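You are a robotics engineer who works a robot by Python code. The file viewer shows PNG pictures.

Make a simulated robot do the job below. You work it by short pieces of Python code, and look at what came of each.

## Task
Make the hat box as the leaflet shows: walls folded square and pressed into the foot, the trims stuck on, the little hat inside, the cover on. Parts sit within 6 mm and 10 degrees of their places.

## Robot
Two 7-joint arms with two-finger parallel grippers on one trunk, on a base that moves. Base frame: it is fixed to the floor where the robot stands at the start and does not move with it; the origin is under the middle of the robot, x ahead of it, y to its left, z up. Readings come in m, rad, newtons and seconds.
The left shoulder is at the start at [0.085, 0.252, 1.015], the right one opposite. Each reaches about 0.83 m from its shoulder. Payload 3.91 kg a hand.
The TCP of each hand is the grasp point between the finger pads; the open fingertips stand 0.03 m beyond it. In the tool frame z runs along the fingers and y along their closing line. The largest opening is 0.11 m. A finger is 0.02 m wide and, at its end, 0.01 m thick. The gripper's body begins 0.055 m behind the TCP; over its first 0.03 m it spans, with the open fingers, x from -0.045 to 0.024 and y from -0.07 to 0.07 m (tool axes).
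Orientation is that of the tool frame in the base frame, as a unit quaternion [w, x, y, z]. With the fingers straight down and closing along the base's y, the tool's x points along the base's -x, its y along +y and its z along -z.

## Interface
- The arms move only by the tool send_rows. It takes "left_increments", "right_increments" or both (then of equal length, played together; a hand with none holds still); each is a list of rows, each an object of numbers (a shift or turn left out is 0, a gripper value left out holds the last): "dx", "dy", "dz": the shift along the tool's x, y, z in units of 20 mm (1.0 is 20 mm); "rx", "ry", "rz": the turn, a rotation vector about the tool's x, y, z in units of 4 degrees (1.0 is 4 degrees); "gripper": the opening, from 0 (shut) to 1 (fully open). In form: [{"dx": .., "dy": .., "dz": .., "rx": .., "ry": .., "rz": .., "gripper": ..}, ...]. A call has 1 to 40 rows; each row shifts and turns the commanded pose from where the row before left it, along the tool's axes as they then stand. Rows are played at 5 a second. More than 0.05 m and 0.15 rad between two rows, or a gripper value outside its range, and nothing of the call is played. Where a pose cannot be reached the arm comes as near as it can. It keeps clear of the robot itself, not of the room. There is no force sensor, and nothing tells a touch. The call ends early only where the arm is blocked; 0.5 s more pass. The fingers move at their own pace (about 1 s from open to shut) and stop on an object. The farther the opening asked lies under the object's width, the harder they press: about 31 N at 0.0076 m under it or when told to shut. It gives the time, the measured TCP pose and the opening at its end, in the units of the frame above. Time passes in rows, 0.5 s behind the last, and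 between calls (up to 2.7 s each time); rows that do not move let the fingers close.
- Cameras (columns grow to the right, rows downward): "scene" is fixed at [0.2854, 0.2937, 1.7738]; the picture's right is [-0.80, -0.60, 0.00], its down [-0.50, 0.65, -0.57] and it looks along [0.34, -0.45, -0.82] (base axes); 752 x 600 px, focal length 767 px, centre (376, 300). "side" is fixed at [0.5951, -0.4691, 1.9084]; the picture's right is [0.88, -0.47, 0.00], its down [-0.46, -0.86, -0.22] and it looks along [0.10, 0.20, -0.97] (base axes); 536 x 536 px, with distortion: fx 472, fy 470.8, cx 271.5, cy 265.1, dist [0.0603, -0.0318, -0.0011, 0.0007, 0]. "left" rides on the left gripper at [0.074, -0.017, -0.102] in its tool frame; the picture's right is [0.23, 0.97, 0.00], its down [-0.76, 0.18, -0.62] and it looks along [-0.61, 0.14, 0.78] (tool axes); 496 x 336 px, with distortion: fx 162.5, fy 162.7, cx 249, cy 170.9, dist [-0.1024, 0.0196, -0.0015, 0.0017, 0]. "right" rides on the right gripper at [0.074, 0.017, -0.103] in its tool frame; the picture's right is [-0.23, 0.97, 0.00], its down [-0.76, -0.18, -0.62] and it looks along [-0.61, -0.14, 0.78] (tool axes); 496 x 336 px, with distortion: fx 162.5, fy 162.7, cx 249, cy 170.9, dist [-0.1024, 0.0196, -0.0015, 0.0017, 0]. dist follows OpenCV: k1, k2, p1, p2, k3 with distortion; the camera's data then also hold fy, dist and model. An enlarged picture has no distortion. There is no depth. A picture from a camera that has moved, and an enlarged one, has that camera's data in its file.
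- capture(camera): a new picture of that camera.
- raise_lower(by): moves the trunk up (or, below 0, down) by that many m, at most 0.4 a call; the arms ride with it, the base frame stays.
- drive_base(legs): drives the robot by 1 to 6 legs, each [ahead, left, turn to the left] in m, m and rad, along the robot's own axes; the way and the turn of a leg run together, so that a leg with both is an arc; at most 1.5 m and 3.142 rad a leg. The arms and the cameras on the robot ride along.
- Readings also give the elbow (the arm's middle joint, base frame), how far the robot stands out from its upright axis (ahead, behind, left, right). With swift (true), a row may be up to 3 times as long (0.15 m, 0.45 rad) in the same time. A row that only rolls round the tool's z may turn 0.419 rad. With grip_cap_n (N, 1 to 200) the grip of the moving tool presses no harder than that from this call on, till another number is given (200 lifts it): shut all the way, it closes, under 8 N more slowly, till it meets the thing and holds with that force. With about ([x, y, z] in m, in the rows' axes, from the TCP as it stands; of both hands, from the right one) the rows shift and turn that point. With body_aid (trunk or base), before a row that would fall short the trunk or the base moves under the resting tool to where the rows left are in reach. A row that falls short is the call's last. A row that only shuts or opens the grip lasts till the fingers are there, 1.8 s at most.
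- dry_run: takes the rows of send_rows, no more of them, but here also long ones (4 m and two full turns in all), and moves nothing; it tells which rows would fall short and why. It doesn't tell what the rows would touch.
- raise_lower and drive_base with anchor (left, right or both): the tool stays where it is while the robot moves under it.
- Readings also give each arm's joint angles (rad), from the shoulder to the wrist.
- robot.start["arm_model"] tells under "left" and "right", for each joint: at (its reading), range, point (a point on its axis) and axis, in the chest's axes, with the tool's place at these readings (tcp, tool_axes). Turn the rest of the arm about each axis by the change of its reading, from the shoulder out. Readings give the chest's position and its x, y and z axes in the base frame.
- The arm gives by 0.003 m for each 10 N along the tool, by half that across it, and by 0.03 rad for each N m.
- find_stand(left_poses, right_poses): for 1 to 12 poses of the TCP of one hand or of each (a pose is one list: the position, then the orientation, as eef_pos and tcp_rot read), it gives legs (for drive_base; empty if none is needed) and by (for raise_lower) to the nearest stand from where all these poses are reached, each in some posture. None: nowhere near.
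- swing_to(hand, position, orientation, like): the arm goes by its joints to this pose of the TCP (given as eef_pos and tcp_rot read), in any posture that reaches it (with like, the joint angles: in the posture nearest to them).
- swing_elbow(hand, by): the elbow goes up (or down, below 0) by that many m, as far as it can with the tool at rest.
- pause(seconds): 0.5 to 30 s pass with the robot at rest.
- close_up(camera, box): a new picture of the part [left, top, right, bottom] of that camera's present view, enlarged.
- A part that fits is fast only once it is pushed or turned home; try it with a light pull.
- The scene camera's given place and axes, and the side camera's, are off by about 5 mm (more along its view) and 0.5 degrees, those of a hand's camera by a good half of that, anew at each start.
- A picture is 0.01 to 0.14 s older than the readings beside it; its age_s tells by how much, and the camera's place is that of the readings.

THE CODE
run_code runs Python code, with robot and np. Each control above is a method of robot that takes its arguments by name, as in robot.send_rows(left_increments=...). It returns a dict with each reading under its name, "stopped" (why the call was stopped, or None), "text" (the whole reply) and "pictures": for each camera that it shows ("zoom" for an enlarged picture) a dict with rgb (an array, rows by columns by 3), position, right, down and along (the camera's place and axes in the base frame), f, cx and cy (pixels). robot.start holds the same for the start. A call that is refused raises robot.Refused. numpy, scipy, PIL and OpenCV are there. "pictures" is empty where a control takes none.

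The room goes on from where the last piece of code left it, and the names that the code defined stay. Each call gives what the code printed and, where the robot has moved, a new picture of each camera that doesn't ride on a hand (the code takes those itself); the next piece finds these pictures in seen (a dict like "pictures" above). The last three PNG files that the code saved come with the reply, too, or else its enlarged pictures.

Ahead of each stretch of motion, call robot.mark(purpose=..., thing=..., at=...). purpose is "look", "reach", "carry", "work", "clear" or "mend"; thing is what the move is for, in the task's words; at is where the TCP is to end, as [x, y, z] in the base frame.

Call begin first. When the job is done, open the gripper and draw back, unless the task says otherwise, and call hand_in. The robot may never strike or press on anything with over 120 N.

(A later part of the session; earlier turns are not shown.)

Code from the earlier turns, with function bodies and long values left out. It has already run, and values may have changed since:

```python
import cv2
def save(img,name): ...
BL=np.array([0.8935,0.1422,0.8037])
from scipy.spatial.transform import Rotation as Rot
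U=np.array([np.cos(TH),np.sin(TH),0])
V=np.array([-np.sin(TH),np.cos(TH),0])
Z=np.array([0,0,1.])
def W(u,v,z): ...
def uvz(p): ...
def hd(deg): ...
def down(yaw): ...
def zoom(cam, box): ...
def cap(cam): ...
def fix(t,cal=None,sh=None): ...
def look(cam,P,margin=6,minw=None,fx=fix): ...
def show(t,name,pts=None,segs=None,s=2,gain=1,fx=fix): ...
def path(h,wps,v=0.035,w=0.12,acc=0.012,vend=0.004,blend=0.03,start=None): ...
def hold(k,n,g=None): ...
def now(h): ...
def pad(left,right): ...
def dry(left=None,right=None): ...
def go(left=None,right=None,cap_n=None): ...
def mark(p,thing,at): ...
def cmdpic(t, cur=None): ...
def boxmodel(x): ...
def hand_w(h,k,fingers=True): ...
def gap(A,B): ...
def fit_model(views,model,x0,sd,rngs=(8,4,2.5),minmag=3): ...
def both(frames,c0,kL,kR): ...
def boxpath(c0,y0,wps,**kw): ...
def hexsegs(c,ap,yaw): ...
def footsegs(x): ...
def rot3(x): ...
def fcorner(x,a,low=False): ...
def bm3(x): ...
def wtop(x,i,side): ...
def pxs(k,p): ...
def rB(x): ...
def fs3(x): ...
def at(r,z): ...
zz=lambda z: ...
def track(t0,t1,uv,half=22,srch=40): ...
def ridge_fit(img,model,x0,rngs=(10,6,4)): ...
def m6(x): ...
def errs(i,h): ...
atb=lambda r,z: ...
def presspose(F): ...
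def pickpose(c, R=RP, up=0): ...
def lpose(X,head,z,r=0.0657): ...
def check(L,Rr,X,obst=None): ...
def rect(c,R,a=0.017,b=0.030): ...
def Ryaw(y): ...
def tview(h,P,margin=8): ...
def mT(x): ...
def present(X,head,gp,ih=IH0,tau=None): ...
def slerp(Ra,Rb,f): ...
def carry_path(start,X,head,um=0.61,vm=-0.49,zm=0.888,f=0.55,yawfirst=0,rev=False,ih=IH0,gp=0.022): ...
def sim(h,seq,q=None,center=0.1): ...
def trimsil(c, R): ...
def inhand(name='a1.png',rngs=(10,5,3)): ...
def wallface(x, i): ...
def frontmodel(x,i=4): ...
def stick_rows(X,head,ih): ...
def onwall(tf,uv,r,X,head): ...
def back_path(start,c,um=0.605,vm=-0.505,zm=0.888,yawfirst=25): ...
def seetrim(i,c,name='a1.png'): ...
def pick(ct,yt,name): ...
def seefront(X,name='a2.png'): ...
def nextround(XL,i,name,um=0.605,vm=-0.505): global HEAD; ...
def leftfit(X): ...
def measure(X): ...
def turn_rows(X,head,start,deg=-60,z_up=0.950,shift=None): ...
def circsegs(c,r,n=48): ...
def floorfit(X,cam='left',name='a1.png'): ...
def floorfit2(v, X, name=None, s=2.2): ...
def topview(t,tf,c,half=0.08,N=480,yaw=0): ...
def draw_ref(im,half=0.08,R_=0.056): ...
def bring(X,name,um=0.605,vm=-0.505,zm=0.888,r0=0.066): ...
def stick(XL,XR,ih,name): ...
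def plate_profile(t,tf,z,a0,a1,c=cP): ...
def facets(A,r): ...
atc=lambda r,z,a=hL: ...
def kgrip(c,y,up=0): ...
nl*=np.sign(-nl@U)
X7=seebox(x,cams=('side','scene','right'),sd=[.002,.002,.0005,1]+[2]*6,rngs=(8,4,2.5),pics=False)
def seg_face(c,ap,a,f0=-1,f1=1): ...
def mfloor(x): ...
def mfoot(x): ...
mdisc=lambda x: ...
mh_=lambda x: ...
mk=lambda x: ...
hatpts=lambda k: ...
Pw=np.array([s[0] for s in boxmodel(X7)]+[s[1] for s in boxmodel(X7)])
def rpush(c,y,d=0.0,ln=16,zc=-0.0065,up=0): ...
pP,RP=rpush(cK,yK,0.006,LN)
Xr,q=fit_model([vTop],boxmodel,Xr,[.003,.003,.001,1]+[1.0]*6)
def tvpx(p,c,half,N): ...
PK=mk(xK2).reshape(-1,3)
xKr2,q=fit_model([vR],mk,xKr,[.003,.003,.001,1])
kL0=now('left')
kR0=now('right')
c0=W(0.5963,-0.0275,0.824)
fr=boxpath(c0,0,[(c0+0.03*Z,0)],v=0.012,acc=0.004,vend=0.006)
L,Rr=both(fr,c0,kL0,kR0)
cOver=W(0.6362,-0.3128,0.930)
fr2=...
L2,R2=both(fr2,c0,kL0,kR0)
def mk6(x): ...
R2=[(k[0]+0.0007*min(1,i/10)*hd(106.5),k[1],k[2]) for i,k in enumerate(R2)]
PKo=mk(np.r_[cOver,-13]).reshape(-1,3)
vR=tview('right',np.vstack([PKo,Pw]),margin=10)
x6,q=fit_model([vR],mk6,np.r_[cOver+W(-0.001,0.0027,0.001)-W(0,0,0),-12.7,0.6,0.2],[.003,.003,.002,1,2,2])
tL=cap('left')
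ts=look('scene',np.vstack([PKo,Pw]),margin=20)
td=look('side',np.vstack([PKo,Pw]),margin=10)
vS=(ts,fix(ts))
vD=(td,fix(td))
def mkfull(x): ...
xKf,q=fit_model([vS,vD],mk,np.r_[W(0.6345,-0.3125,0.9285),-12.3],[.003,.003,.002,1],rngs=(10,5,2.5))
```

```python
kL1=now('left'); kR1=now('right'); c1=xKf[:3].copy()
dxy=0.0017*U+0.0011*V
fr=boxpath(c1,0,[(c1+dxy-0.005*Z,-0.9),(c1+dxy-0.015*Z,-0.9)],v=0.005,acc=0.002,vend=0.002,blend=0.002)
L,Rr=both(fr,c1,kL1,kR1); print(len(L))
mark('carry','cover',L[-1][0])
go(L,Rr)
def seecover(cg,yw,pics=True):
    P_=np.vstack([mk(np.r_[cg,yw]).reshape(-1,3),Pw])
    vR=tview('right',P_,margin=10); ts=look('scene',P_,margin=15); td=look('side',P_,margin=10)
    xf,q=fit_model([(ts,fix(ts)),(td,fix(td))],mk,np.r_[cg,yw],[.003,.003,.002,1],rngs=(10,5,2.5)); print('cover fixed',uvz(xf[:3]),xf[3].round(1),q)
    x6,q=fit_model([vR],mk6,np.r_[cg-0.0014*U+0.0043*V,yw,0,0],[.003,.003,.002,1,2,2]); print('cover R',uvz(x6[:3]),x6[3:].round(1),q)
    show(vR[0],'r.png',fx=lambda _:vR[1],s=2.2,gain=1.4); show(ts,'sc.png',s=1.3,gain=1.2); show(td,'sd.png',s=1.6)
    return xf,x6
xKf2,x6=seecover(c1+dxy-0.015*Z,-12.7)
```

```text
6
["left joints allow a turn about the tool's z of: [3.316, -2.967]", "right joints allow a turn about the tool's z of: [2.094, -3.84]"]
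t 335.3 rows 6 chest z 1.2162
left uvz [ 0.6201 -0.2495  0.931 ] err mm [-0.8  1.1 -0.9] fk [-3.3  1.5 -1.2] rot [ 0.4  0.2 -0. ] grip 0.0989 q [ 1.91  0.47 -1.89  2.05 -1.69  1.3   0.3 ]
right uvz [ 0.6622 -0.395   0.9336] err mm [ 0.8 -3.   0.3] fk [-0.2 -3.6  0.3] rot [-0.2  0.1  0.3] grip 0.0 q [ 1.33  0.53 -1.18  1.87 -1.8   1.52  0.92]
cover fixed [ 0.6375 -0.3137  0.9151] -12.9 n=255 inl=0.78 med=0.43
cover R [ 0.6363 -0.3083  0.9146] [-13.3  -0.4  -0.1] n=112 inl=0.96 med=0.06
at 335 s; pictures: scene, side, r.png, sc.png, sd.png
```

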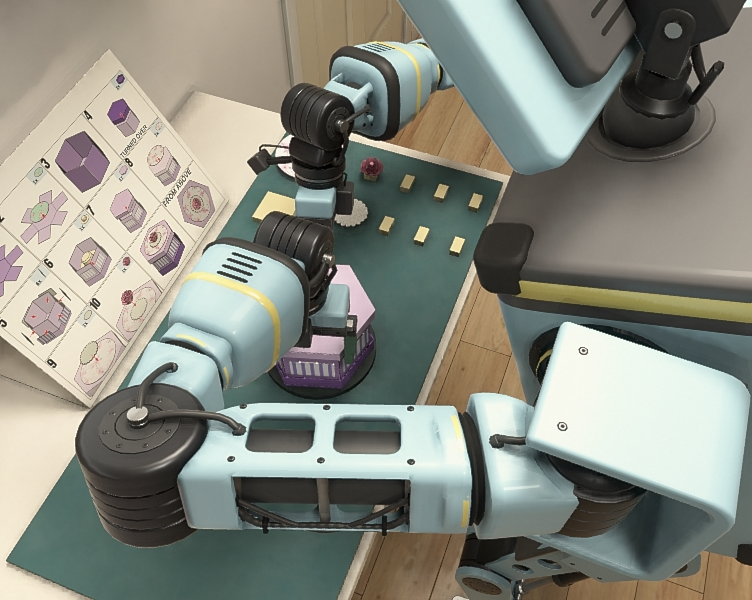

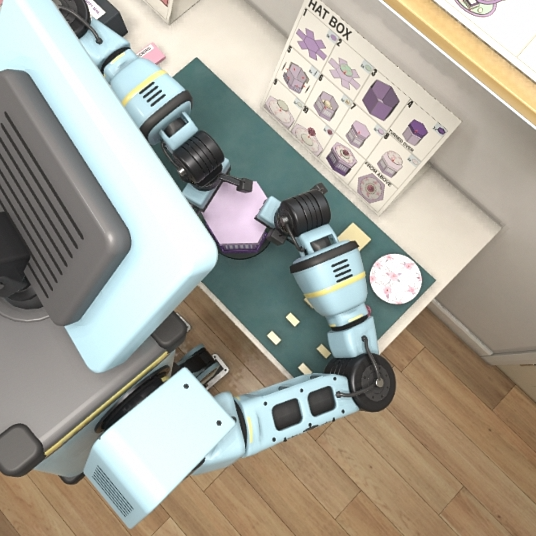

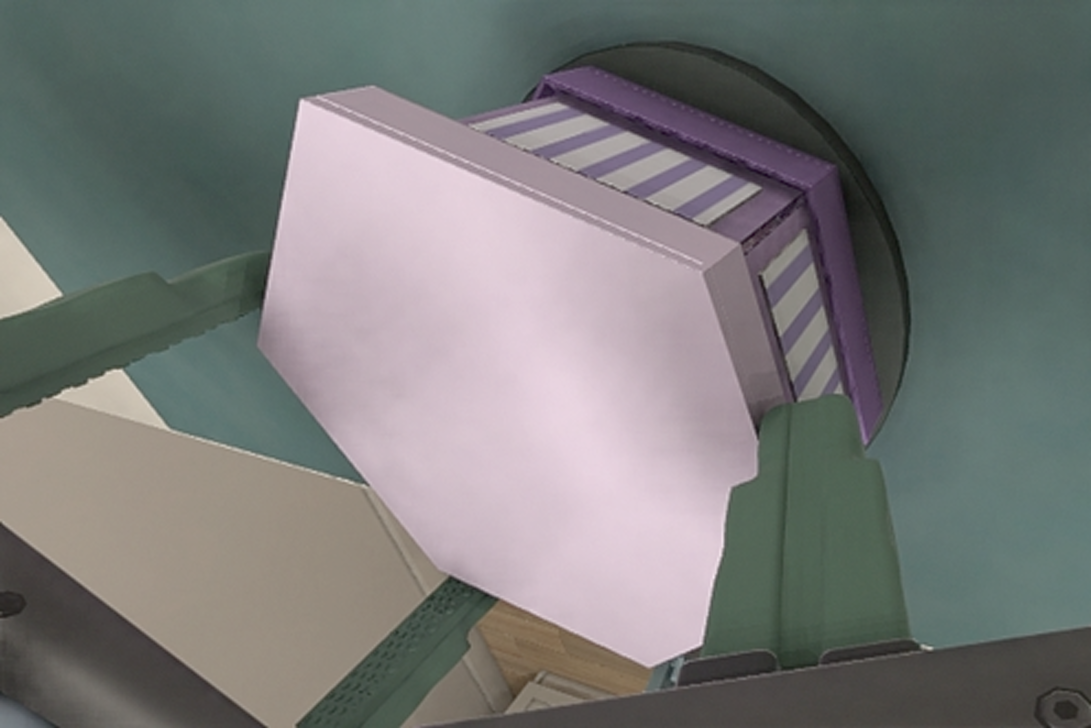

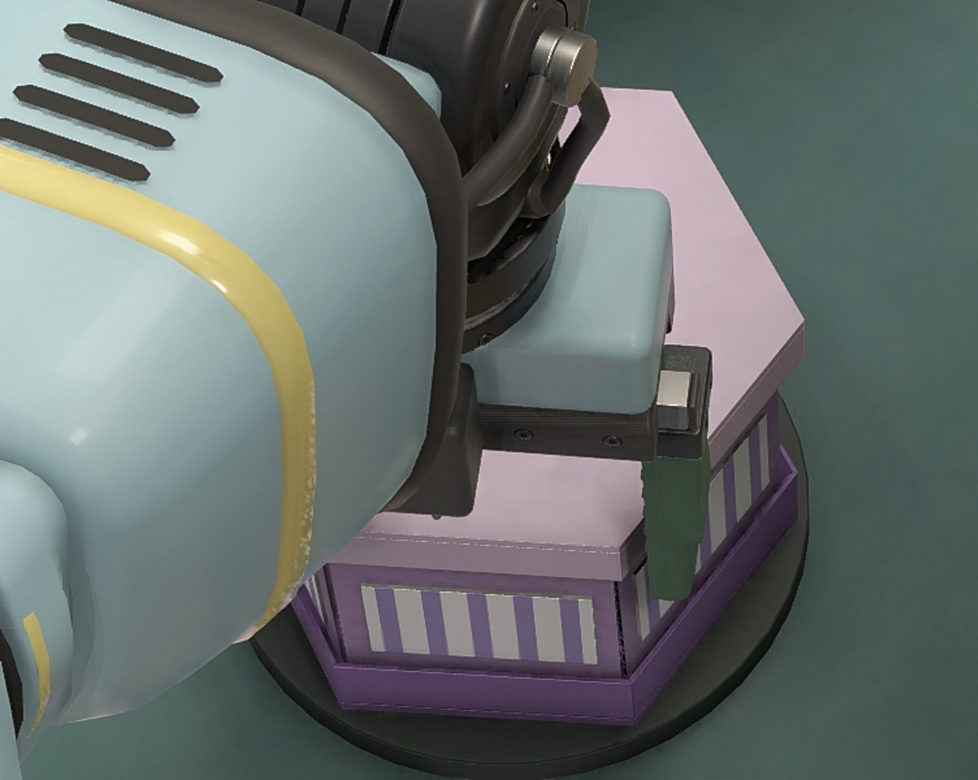

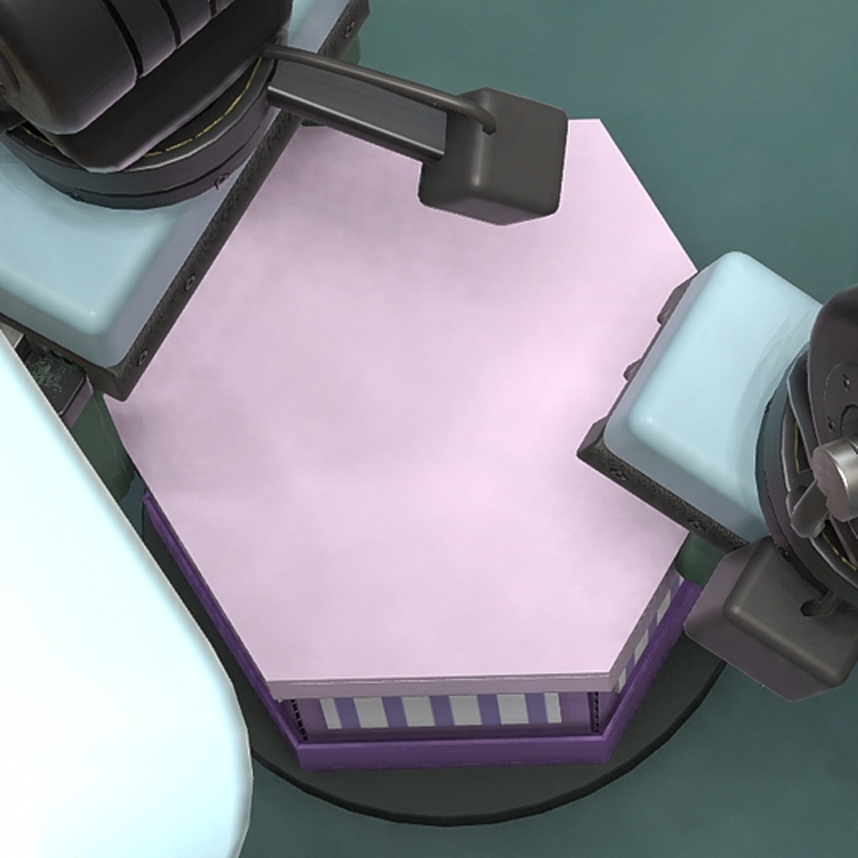

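```python
kL1=now('left'); kR1=now('right'); c1=xKf2[:3].copy()
dxy=-0.0012*U+0.0006*V
fr=boxpath(c1,0,[(c1+dxy-0.006*Z,0.1),(c1+dxy-0.0125*Z,0.1)],v=0.004,acc=0.002,vend=0.001,blend=0.002)
L,Rr=both(fr,c1,kL1,kR1); print(len(L))
mark('carry','cover',L[-1][0])
go(L,Rr)
xKf3,x6=seecover(c1+dxy-0.011*Z,-12.8)
```

```text
5
["left joints allow a turn about the tool's z of: [3.316, -2.793]", "right joints allow a turn about the tool's z of: [2.269, -3.84]"]
t 336.5 rows 5 chest z 1.2157
left uvz [ 0.6187 -0.2489  0.9185] err mm [-1.9  1.1  1.3] fk [-1.5  0.8  1.7] rot [0.3 0.2 0.1] grip 0.0984 q [ 1.89  0.47 -1.9   2.04 -1.71  1.29  0.31]
right uvz [ 0.6612 -0.3944  0.9211] err mm [ 2.6 -3.6  3. ] fk [ 1.7 -3.8  1.5] rot [-0.2  0.1  0.2] grip 0.0 q [ 1.32  0.53 -1.19  1.86 -1.82  1.5   0.92]
cover fixed [ 0.6369 -0.3134  0.9052] -12.8 n=264 inl=0.73 med=0.19
cover R [ 0.635  -0.3081  0.9029] [-13.    0.2   0. ] n=111 inl=0.96 med=0.08
at 337 s; pictures: scene, side, r.png, sc.png, sd.png
```

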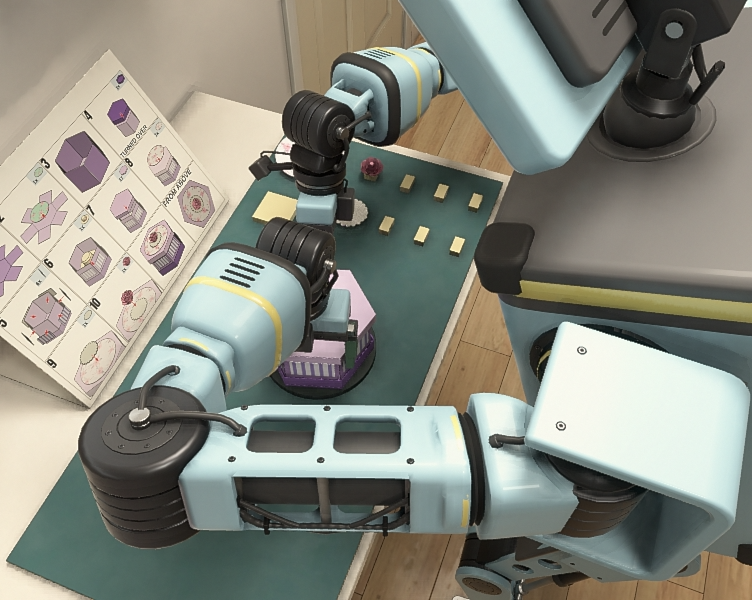

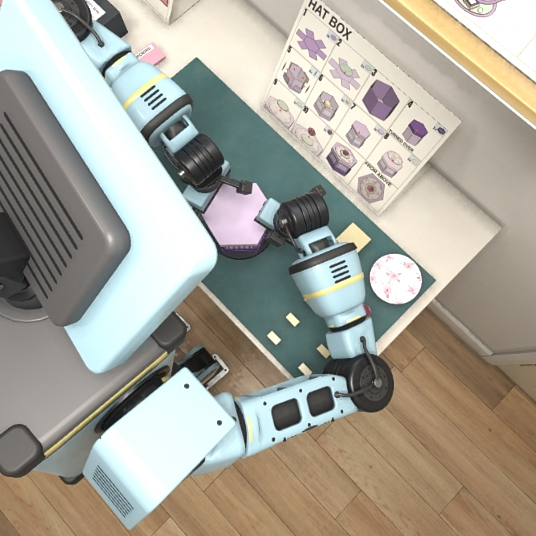

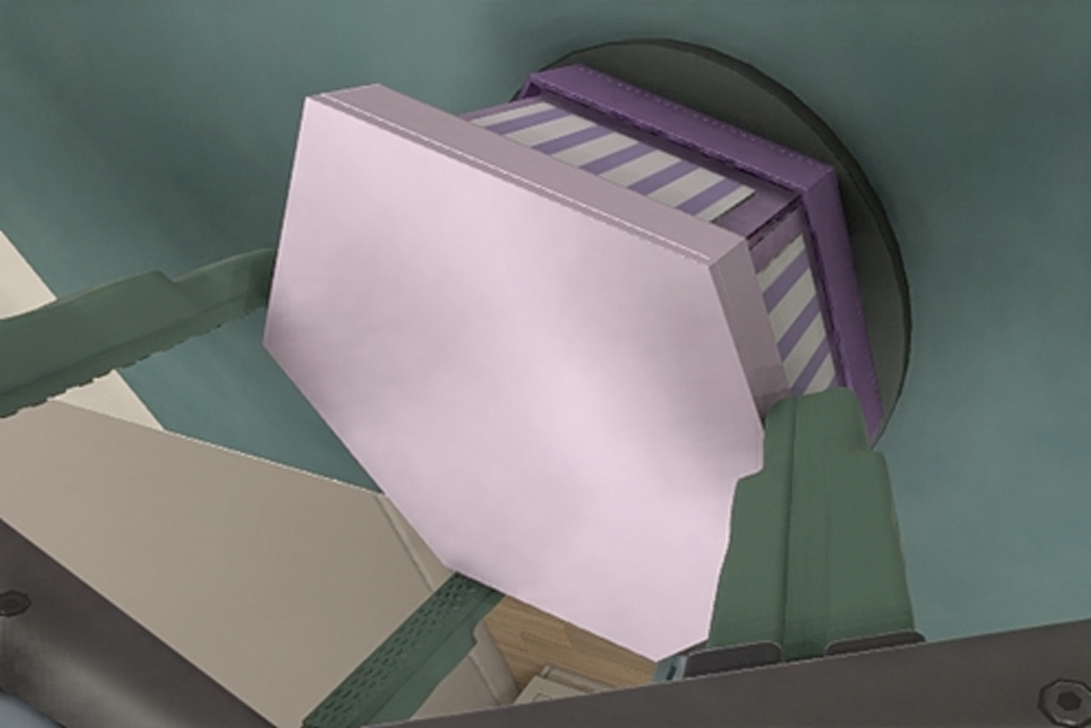

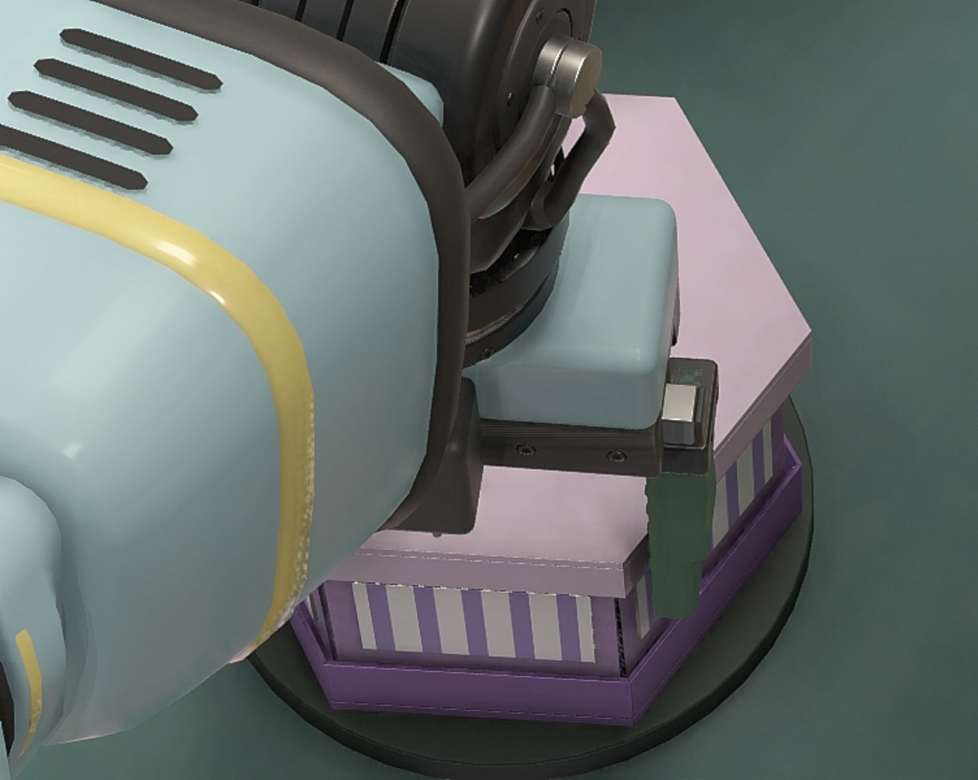

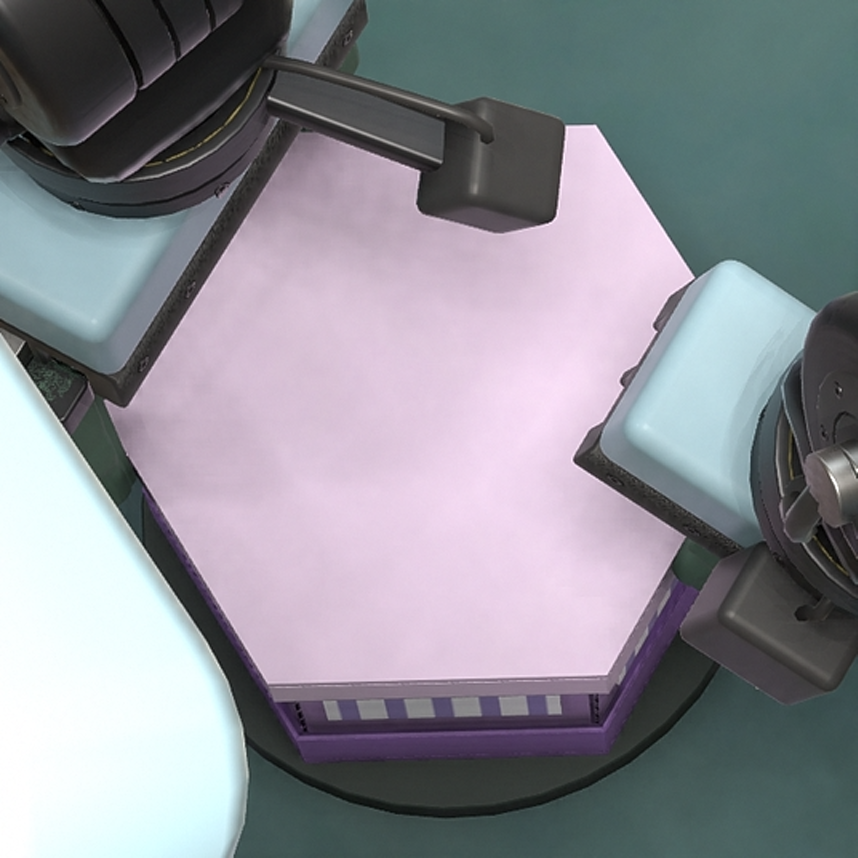

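```python
kl=now('left'); kr=now('right'); a=hd(107)
dl=[(0.0007,0.001,0.089),(0.0015,0.002,0.095),(0.003,0.003,0.103),(0.006,0.005,0.108)]
dr=[(0.0015,0.001),(0.003,0.002),(0.005,0.003),(0.008,0.006)]
sL=[(kl[0]+d*a+z*Z,kl[1],g) for d,z,g in dl]; sR=[(kr[0]-d*a+z*Z,kr[1],0.0) for d,z in dr]
pPark=W(0.56,0.04,1.0)
sL+=path('left',[(kl[0]+0.03*a+0.03*Z,),(W(0.58,-0.10,0.99),),(pPark,)],v=0.035,acc=0.010,vend=0.004,start=sL[-1])
cC=W(0.6366,-0.3105,0.905); RPr=down(-170)
sR+=path('right',[(kr[0]-0.012*a+0.035*Z,),(cC+0.065*Z-0.03*a,slerp(kr[1],RPr,0.75)),(cC+0.045*Z,RPr)],v=0.016,acc=0.005,vend=0.004,blend=0.015,start=sR[-1])
def coverpts(c,yw=-12.8):
    P=[]
    for a_,b_ in hexsegs(c,0.072,yw):
        for f in np.linspace(0,1,21):
            e=a_+f*(b_-a_)
            P+=[e-z*Z for z in (0.004,0.008,0.012,0.017)]+[c+g*(e-c) for g in np.linspace(0,1,19)]
    return np.array(P)
CP=coverpts(xKf3[:3]); S_,n=pad(sL,sR)
print(n,'hands',[gap(hand_w('left',x),hand_w('right',y)) for x,y in zip(S_['left'],S_['right'])])
print('L-cover',[gap(hand_w('left',x),CP) for x in S_['left']]); print('R-cover',[gap(hand_w('right',x),CP) for x in S_['right']])
dry(sL,sR)
```

```text
17 hands [19, 21, 24, 30, 35, 44, 61, 81, 98, 113, 127, 141, 156, 170, 181, 191, 199]
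L-cover [1, 1, 2, 5, 7, 12, 26, 52, 86, 120, 155, 188, 218, 236, 250, 261, 267]
R-cover [2, 1, 1, 2, 2, 6, 16, 24, 24, 26, 30, 32, 28, 22, 18, 15, 15]
every row is in reach
at 337 s; pictures: scene, side
```

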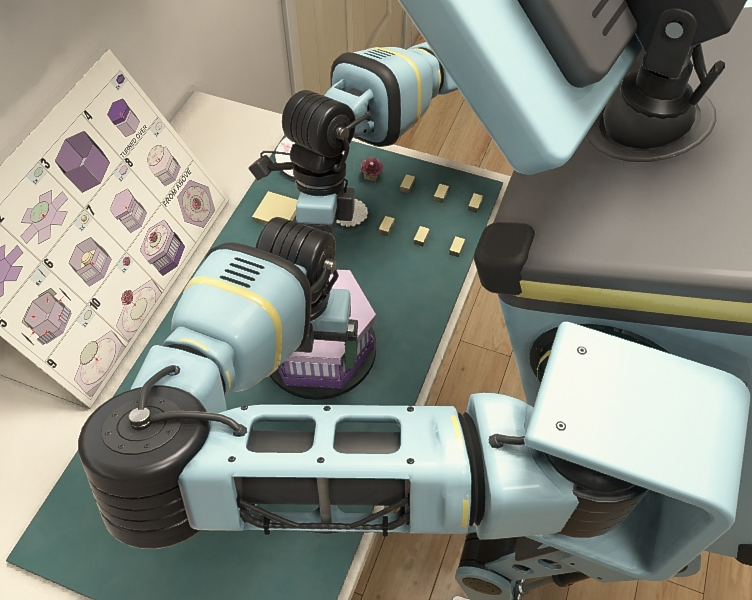

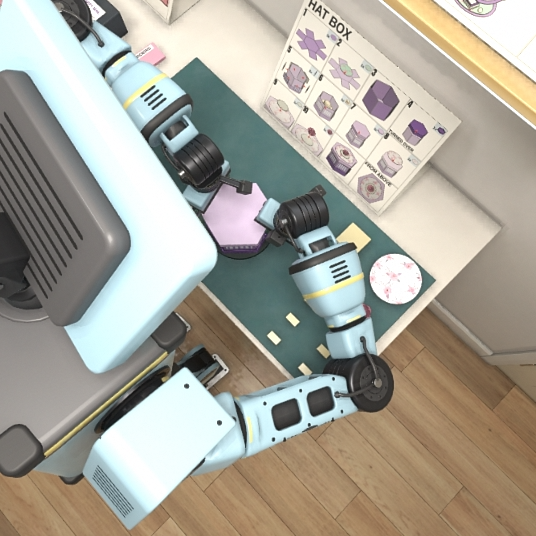

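```python
dr=[(0.0015,0.001),(0.003,0.002),(0.006,0.003),(0.010,0.005)]
sR=[(kr[0]-d*a+z*Z,kr[1],0.0) for d,z in dr]
sR+=path('right',[(kr[0]-0.014*a+0.033*Z,),(cC+0.062*Z-0.03*a,slerp(kr[1],RPr,0.75)),(cC+0.045*Z,RPr)],v=0.016,acc=0.005,vend=0.004,blend=0.015,start=sR[-1])
mark('clear','cover',sR[-1][0])
go(sL,sR,cap_n=22)
xKf4,x6=seecover(xKf3[:3],-12.8)
```

```text
["left joints allow a turn about the tool's z of: [2.443, -3.316]", "right joints allow a turn about the tool's z of: [1.745, -4.363]"]
t 340.3 rows 17 chest z 1.2173
left uvz [0.56 0.04 1.  ] err mm [-1.2 -3.3  0.3] fk [-0.1 -2.3  1.5] rot [ 0.2 -0.2 -0. ] grip 0.1085 q [ 2.15  1.51 -1.92  2.37 -1.62  1.5  -0.43]
right uvz [ 0.6366 -0.3105  0.95  ] err mm [-0.4 -0.5 -0.2] fk [ 0.2 -1.8  0.8] rot [ 0.2 -0.2  0.1] grip 0.0 q [ 1.53  0.18 -1.4   1.78 -1.9   1.73  1.36]
cover fixed [ 0.6365 -0.3128  0.9054] -13.0 n=285 inl=0.88 med=0.24
cover R [ 0.6363 -0.31    0.9053] [-13.1  -0.1   0.2] n=141 inl=0.96 med=0.05
at 340 s; pictures: scene, side, r.png, sc.png, sd.png
```

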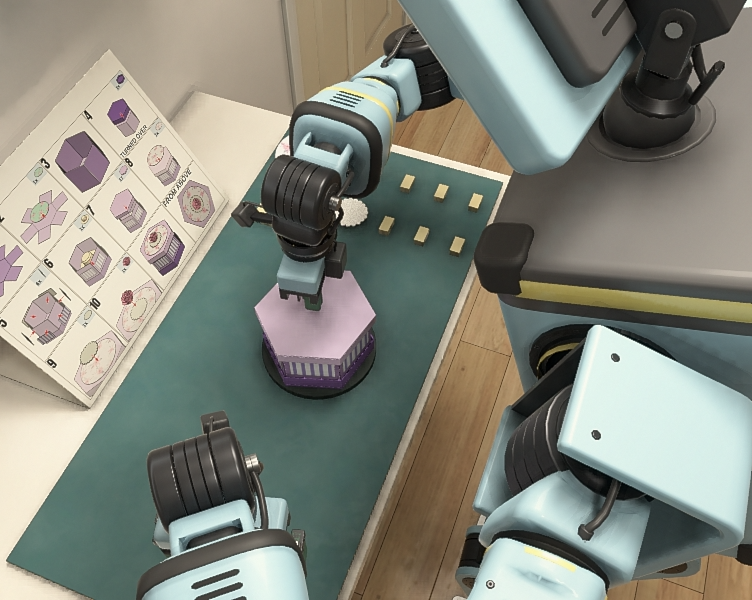

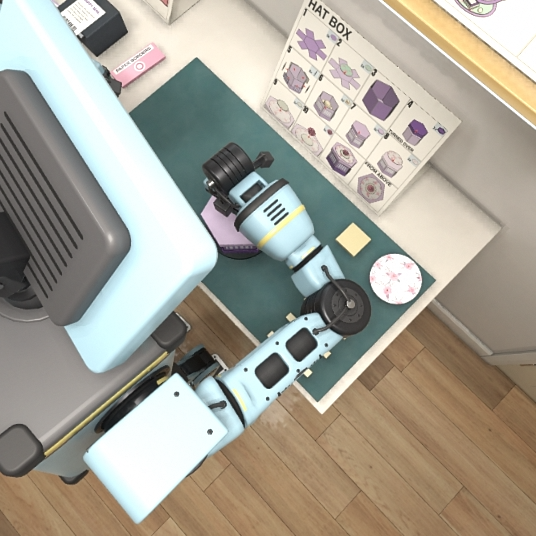

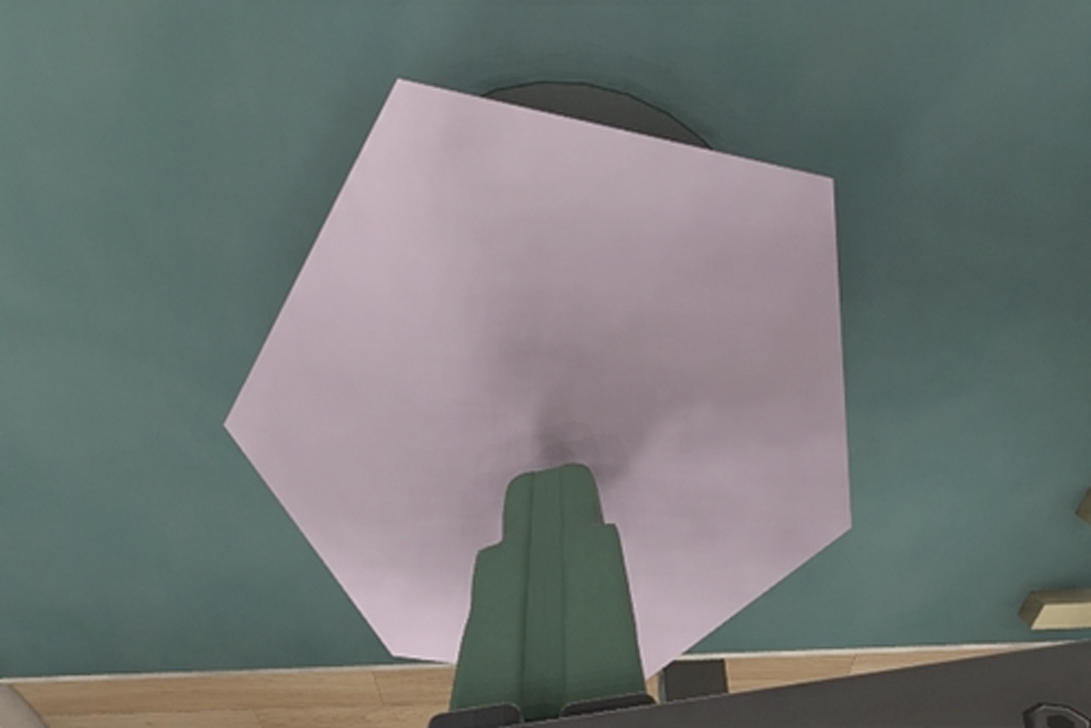

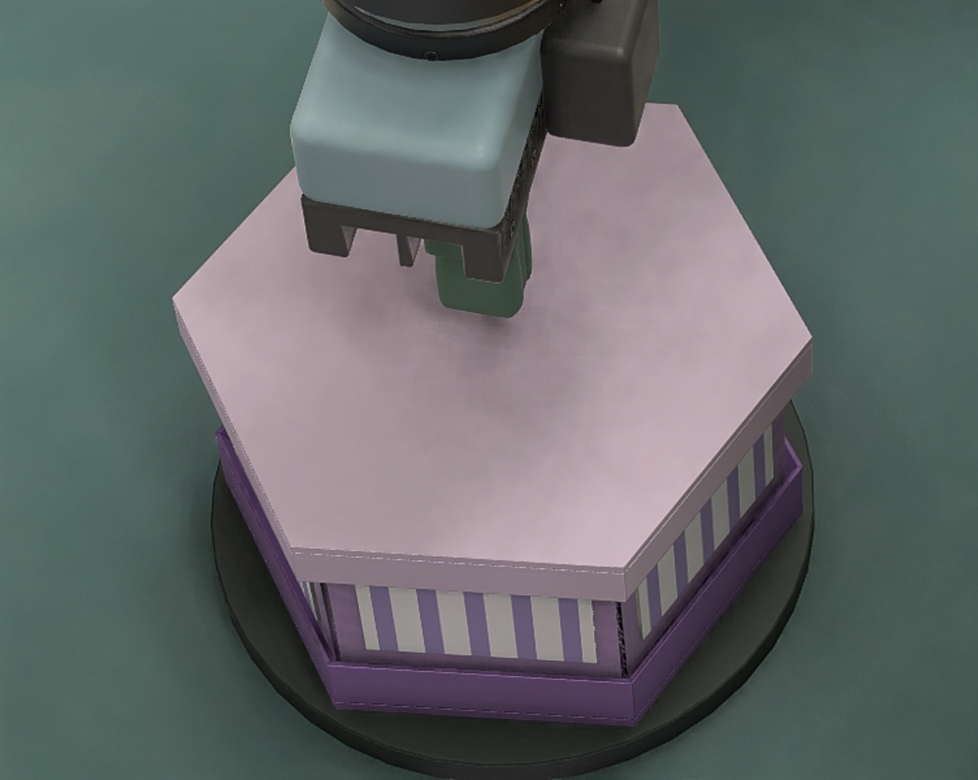

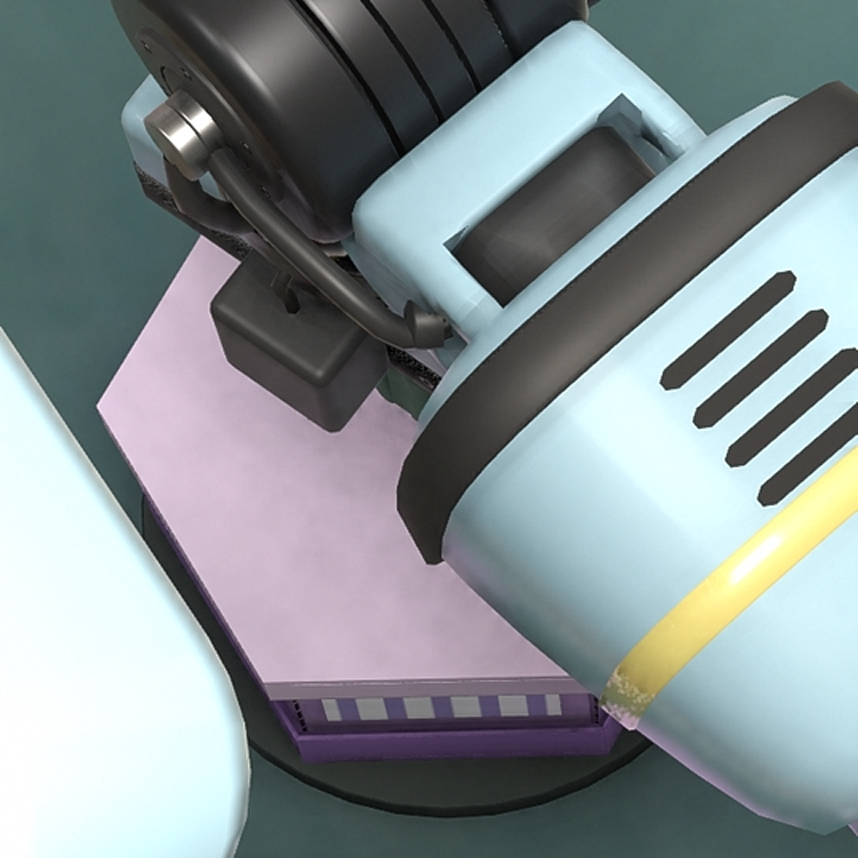

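```python
pPr=W(0.6363,-0.3100,0.9263)
s=path('right',[(pPr+0.010*Z,RPr,0.0),(pPr,RPr,0.0)],v=0.005,acc=0.003,vend=0.001,blend=0.0); s+=hold(s[-1],2)
mark('work','cover',pPr)
go(right=s)
P_=np.vstack([mk(xKf4).reshape(-1,3),Pw]); ts=look('scene',P_,margin=15)
xf,q=fit_model([(ts,fix(ts))],mk,xKf4,[.0003,.0003,.002,.3],rngs=(6,3,2)); print('pressed',uvz(xf[:3]),xf[3],q)
show(ts,'sc.png',s=1.3,gain=1.2)
z1=zoom('side',[255,75,405,225]); save(cv2.resize(np.asarray(z1['rgb']),None,fx=2,fy=2,interpolation=cv2.INTER_CUBIC),'lf1.png')
z2=zoom('scene',[90,130,265,270]); save(cv2.resize(np.asarray(z2['rgb']),None,fx=1.5,fy=1.5,interpolation=cv2.INTER_CUBIC),'lf2.png')
```

```text
["right joints allow a turn about the tool's z of: [1.745, -4.363]"]
t 342.1 rows 8 chest z 1.216
left uvz [0.56 0.04 1.  ] err mm [-1.7 -3.1 -0.1] fk [-1.2 -1.7 -0.4] rot [ 0.2 -0.1 -0. ] grip 0.1085 q [ 2.15  1.5  -1.92  2.36 -1.62  1.5  -0.42]
right uvz [ 0.6363 -0.31    0.9263] err mm [ 0.3 -0.1  9.2] fk [ 0.5 -0.   8.4] rot [ 0.2 -0.4  0.2] grip 0.0 q [ 1.51  0.18 -1.42  1.76 -1.93  1.7   1.35]
pressed [ 0.6369 -0.3132  0.9038] -13.016061097156621 n=183 inl=0.94 med=0.12
at 342 s; pictures: scene, side, sc.png, lf1.png, lf2.png
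```

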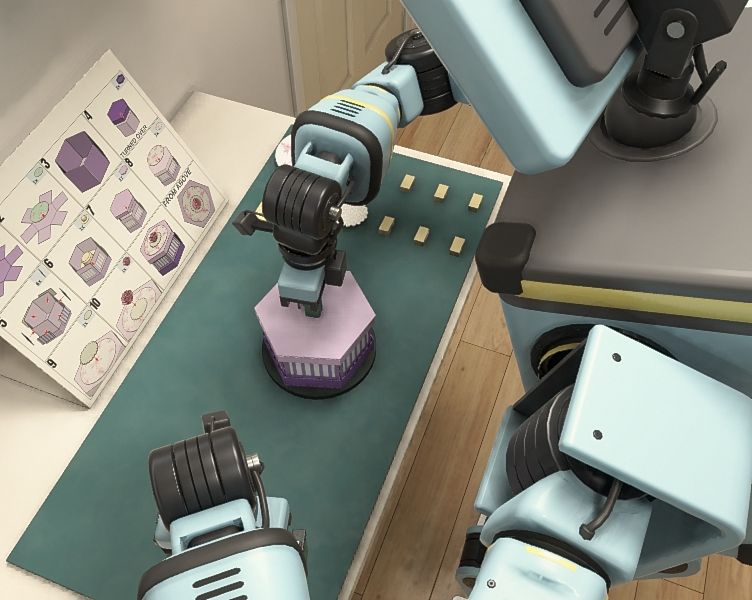

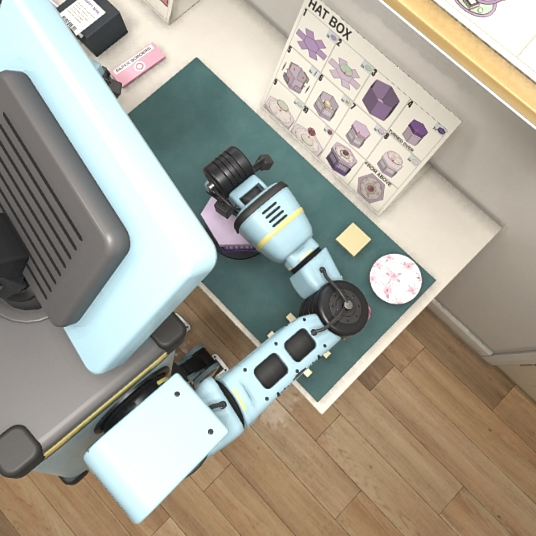

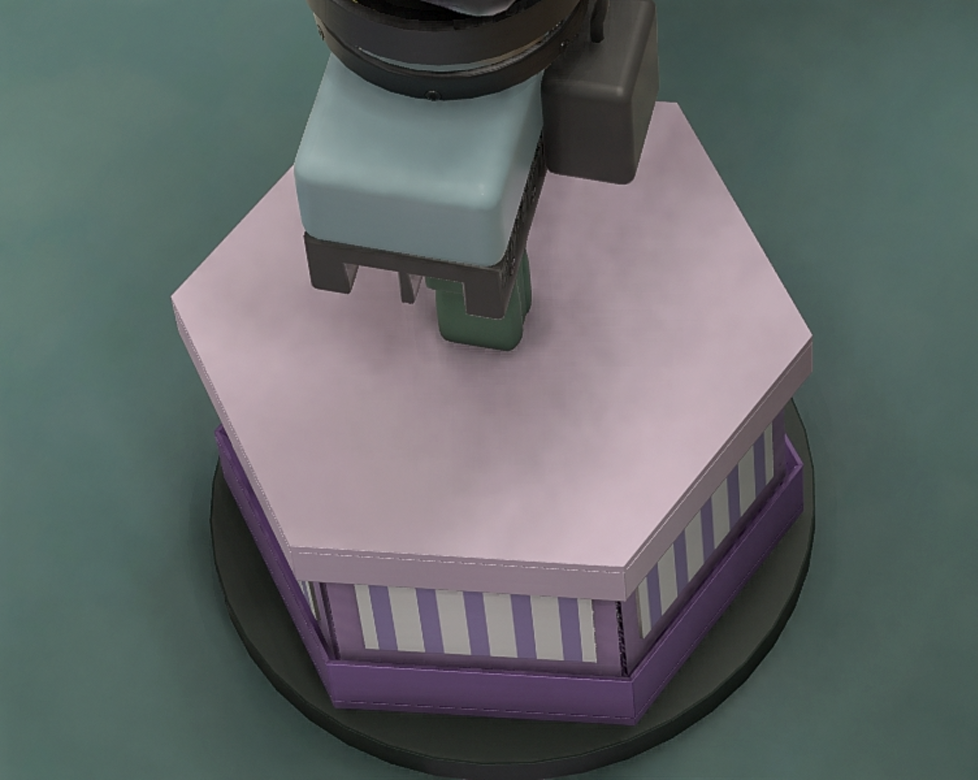

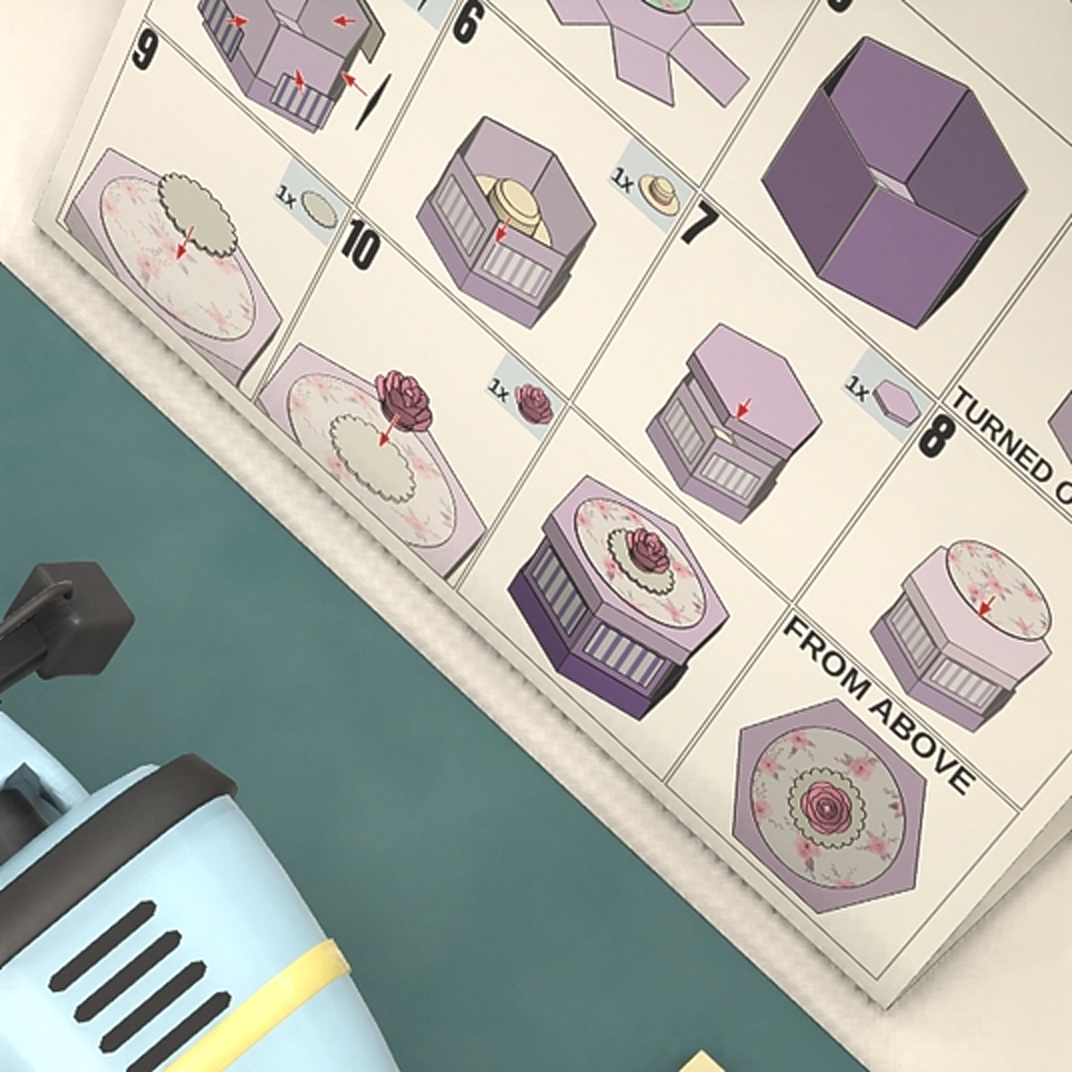

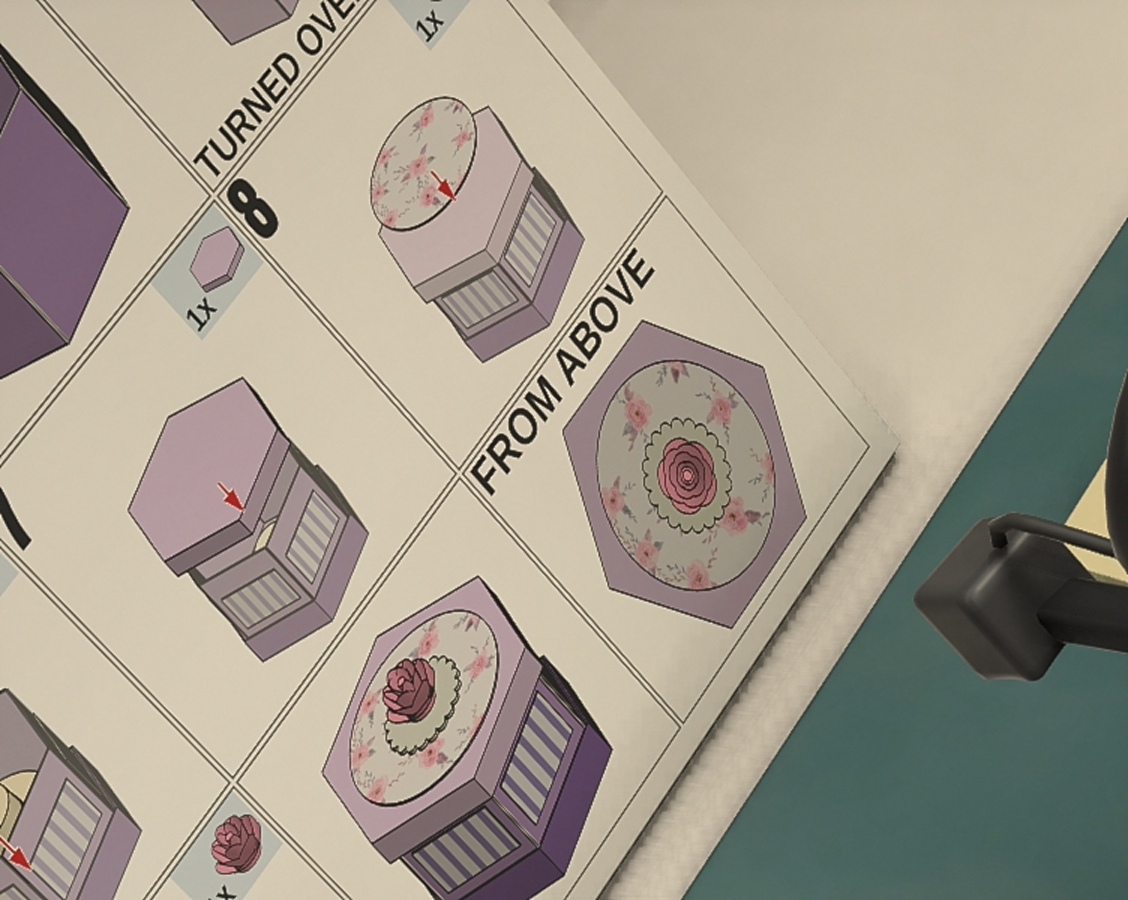

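```python
cWd=W(0.806,-0.662,0.821); PWd=circsegs(cWd,0.06)[:,0]
td=look('side',PWd,margin=8)
xw,q=fit_model([(td,fix(td))],lambda x:circsegs(x[:3],x[3]),np.r_[cWd,0.060],[.003,.003,.0005,.0005]); print('white side',uvz(xw[:3]),xw[3],q)
show(td,'sd.png',segs=list(circsegs(xw[:3],xw[3])),s=1.5); tdW0=td
aW=185; RW=down(aW-360)
pH=xw[:3]+0.044*hd(aW)+0.055*Z
s=path('right',[(pPr+0.05*Z,RPr,0.0),(W(0.69,-0.48,0.972),slerp(RPr,RW,.5),0.07),(pH+0.04*Z+0.005*hd(aW),RW,0.11),(pH,RW,0.11)],v=0.04,acc=0.010,vend=0.003,blend=0.025)
print(len(s),[gap(hand_w('right',x),CP) for x in s])
print('leaflet',[round(float(((hand_w('right',x)-BL)@nl).min()),3) for x in s[-4:]],[round(float(((hand_w('right',x)-BL)@nl).max()),3) for x in s[-4:]])
dry(right=s)
```

```text
white side [ 0.8056 -0.6627  0.821 ] 0.060146560257376476 n=144 inl=1.00 med=0.11
17 [3, 9, 28, 40, 40, 39, 43, 64, 91, 119, 150, 180, 206, 222, 225, 224, 224]
leaflet [0.138, 0.127, 0.119, 0.115] [0.334, 0.323, 0.315, 0.311]
every row is in reach
at 342 s; pictures: scene, side, sd.png
```

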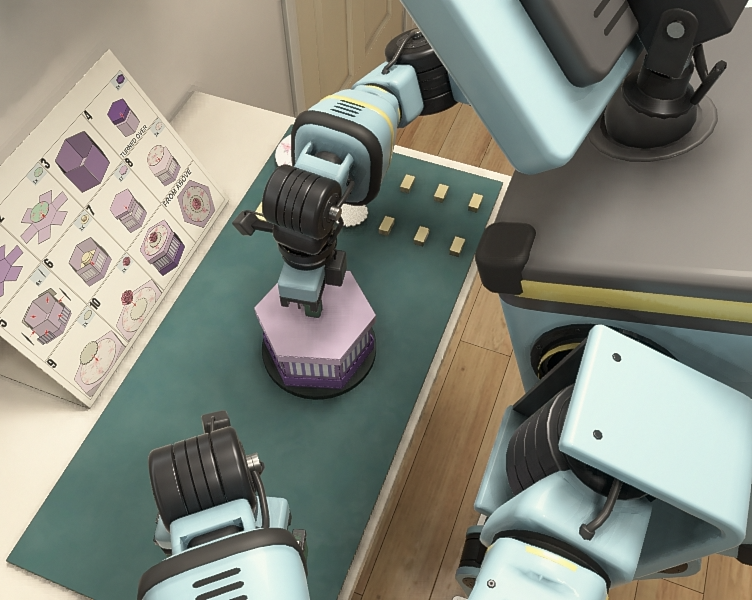

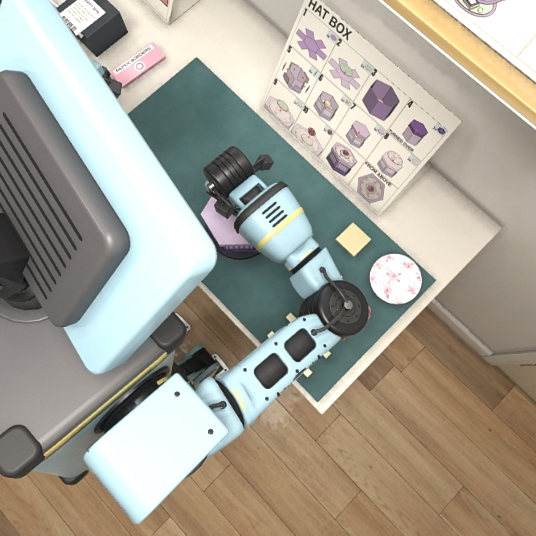

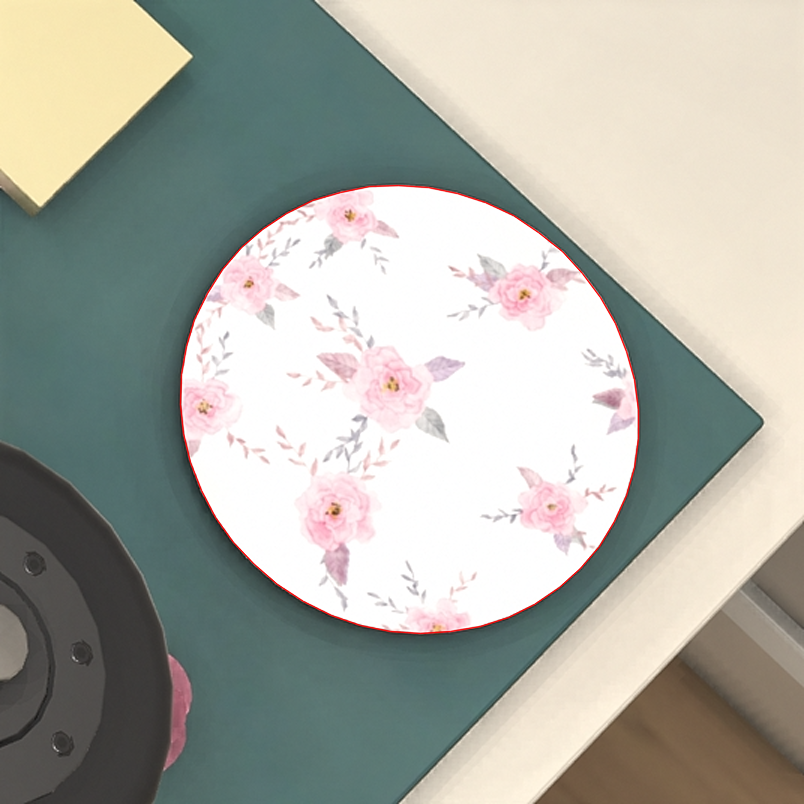

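```python
mark('reach','white floral disc',pH)
go(right=s)
vW=tview('right',np.vstack([PWd,pH+0.06*hd(aW+90),pH-0.06*hd(aW+90)]),margin=14)
xwr,q=fit_model([vW],lambda x:circsegs(x[:3],x[3]),np.r_[xw[:3],0.060],[.003,.003,.002,.0001]); print('white R',uvz(xwr[:3]),xwr[3],q)
show(vW[0],'r.png',segs=list(circsegs(xwr[:3],xwr[3])),fx=lambda _:vW[1],s=2.4)
P_=np.vstack([mk(xKf4).reshape(-1,3),Pw]); ts=look('scene',P_,margin=15); td=look('side',P_,margin=10)
xKf5,q=fit_model([(ts,fix(ts)),(td,fix(td))],mk,xKf4,[.003,.003,.002,1],rngs=(6,3,2)); print('cover',uvz(xKf5[:3]),xKf5[3],q)
show(ts,'sc.png',s=1.3,gain=1.2)
```

```text
["right joints allow a turn about the tool's z of: [2.443, -3.491]"]
t 346.0 rows 17 chest z 1.2158
left uvz [0.56 0.04 1.  ] err mm [-0.9 -2.   0.2] fk [-1.3 -2.6 -0.2] rot [ 0.2 -0.2 -0. ] grip 0.1085 q [ 2.15  1.51 -1.92  2.37 -1.62  1.5  -0.43]
right uvz [ 0.7617 -0.6666  0.876 ] err mm [ 0.8 -1.8 -1.4] fk [-0.1 -0.9 -1.2] rot [0.  0.1 0. ] grip 0.11 q [ 1.46  0.87 -1.37  1.51 -1.83  1.42  0.54]
white R [ 0.8054 -0.66    0.8227] 0.06000970103301242 n=130 inl=1.00 med=0.05
cover [ 0.6367 -0.3127  0.9053] -13.0616591742312 n=425 inl=0.90 med=0.36
at 346 s; pictures: scene, side, r.png, sc.png
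```

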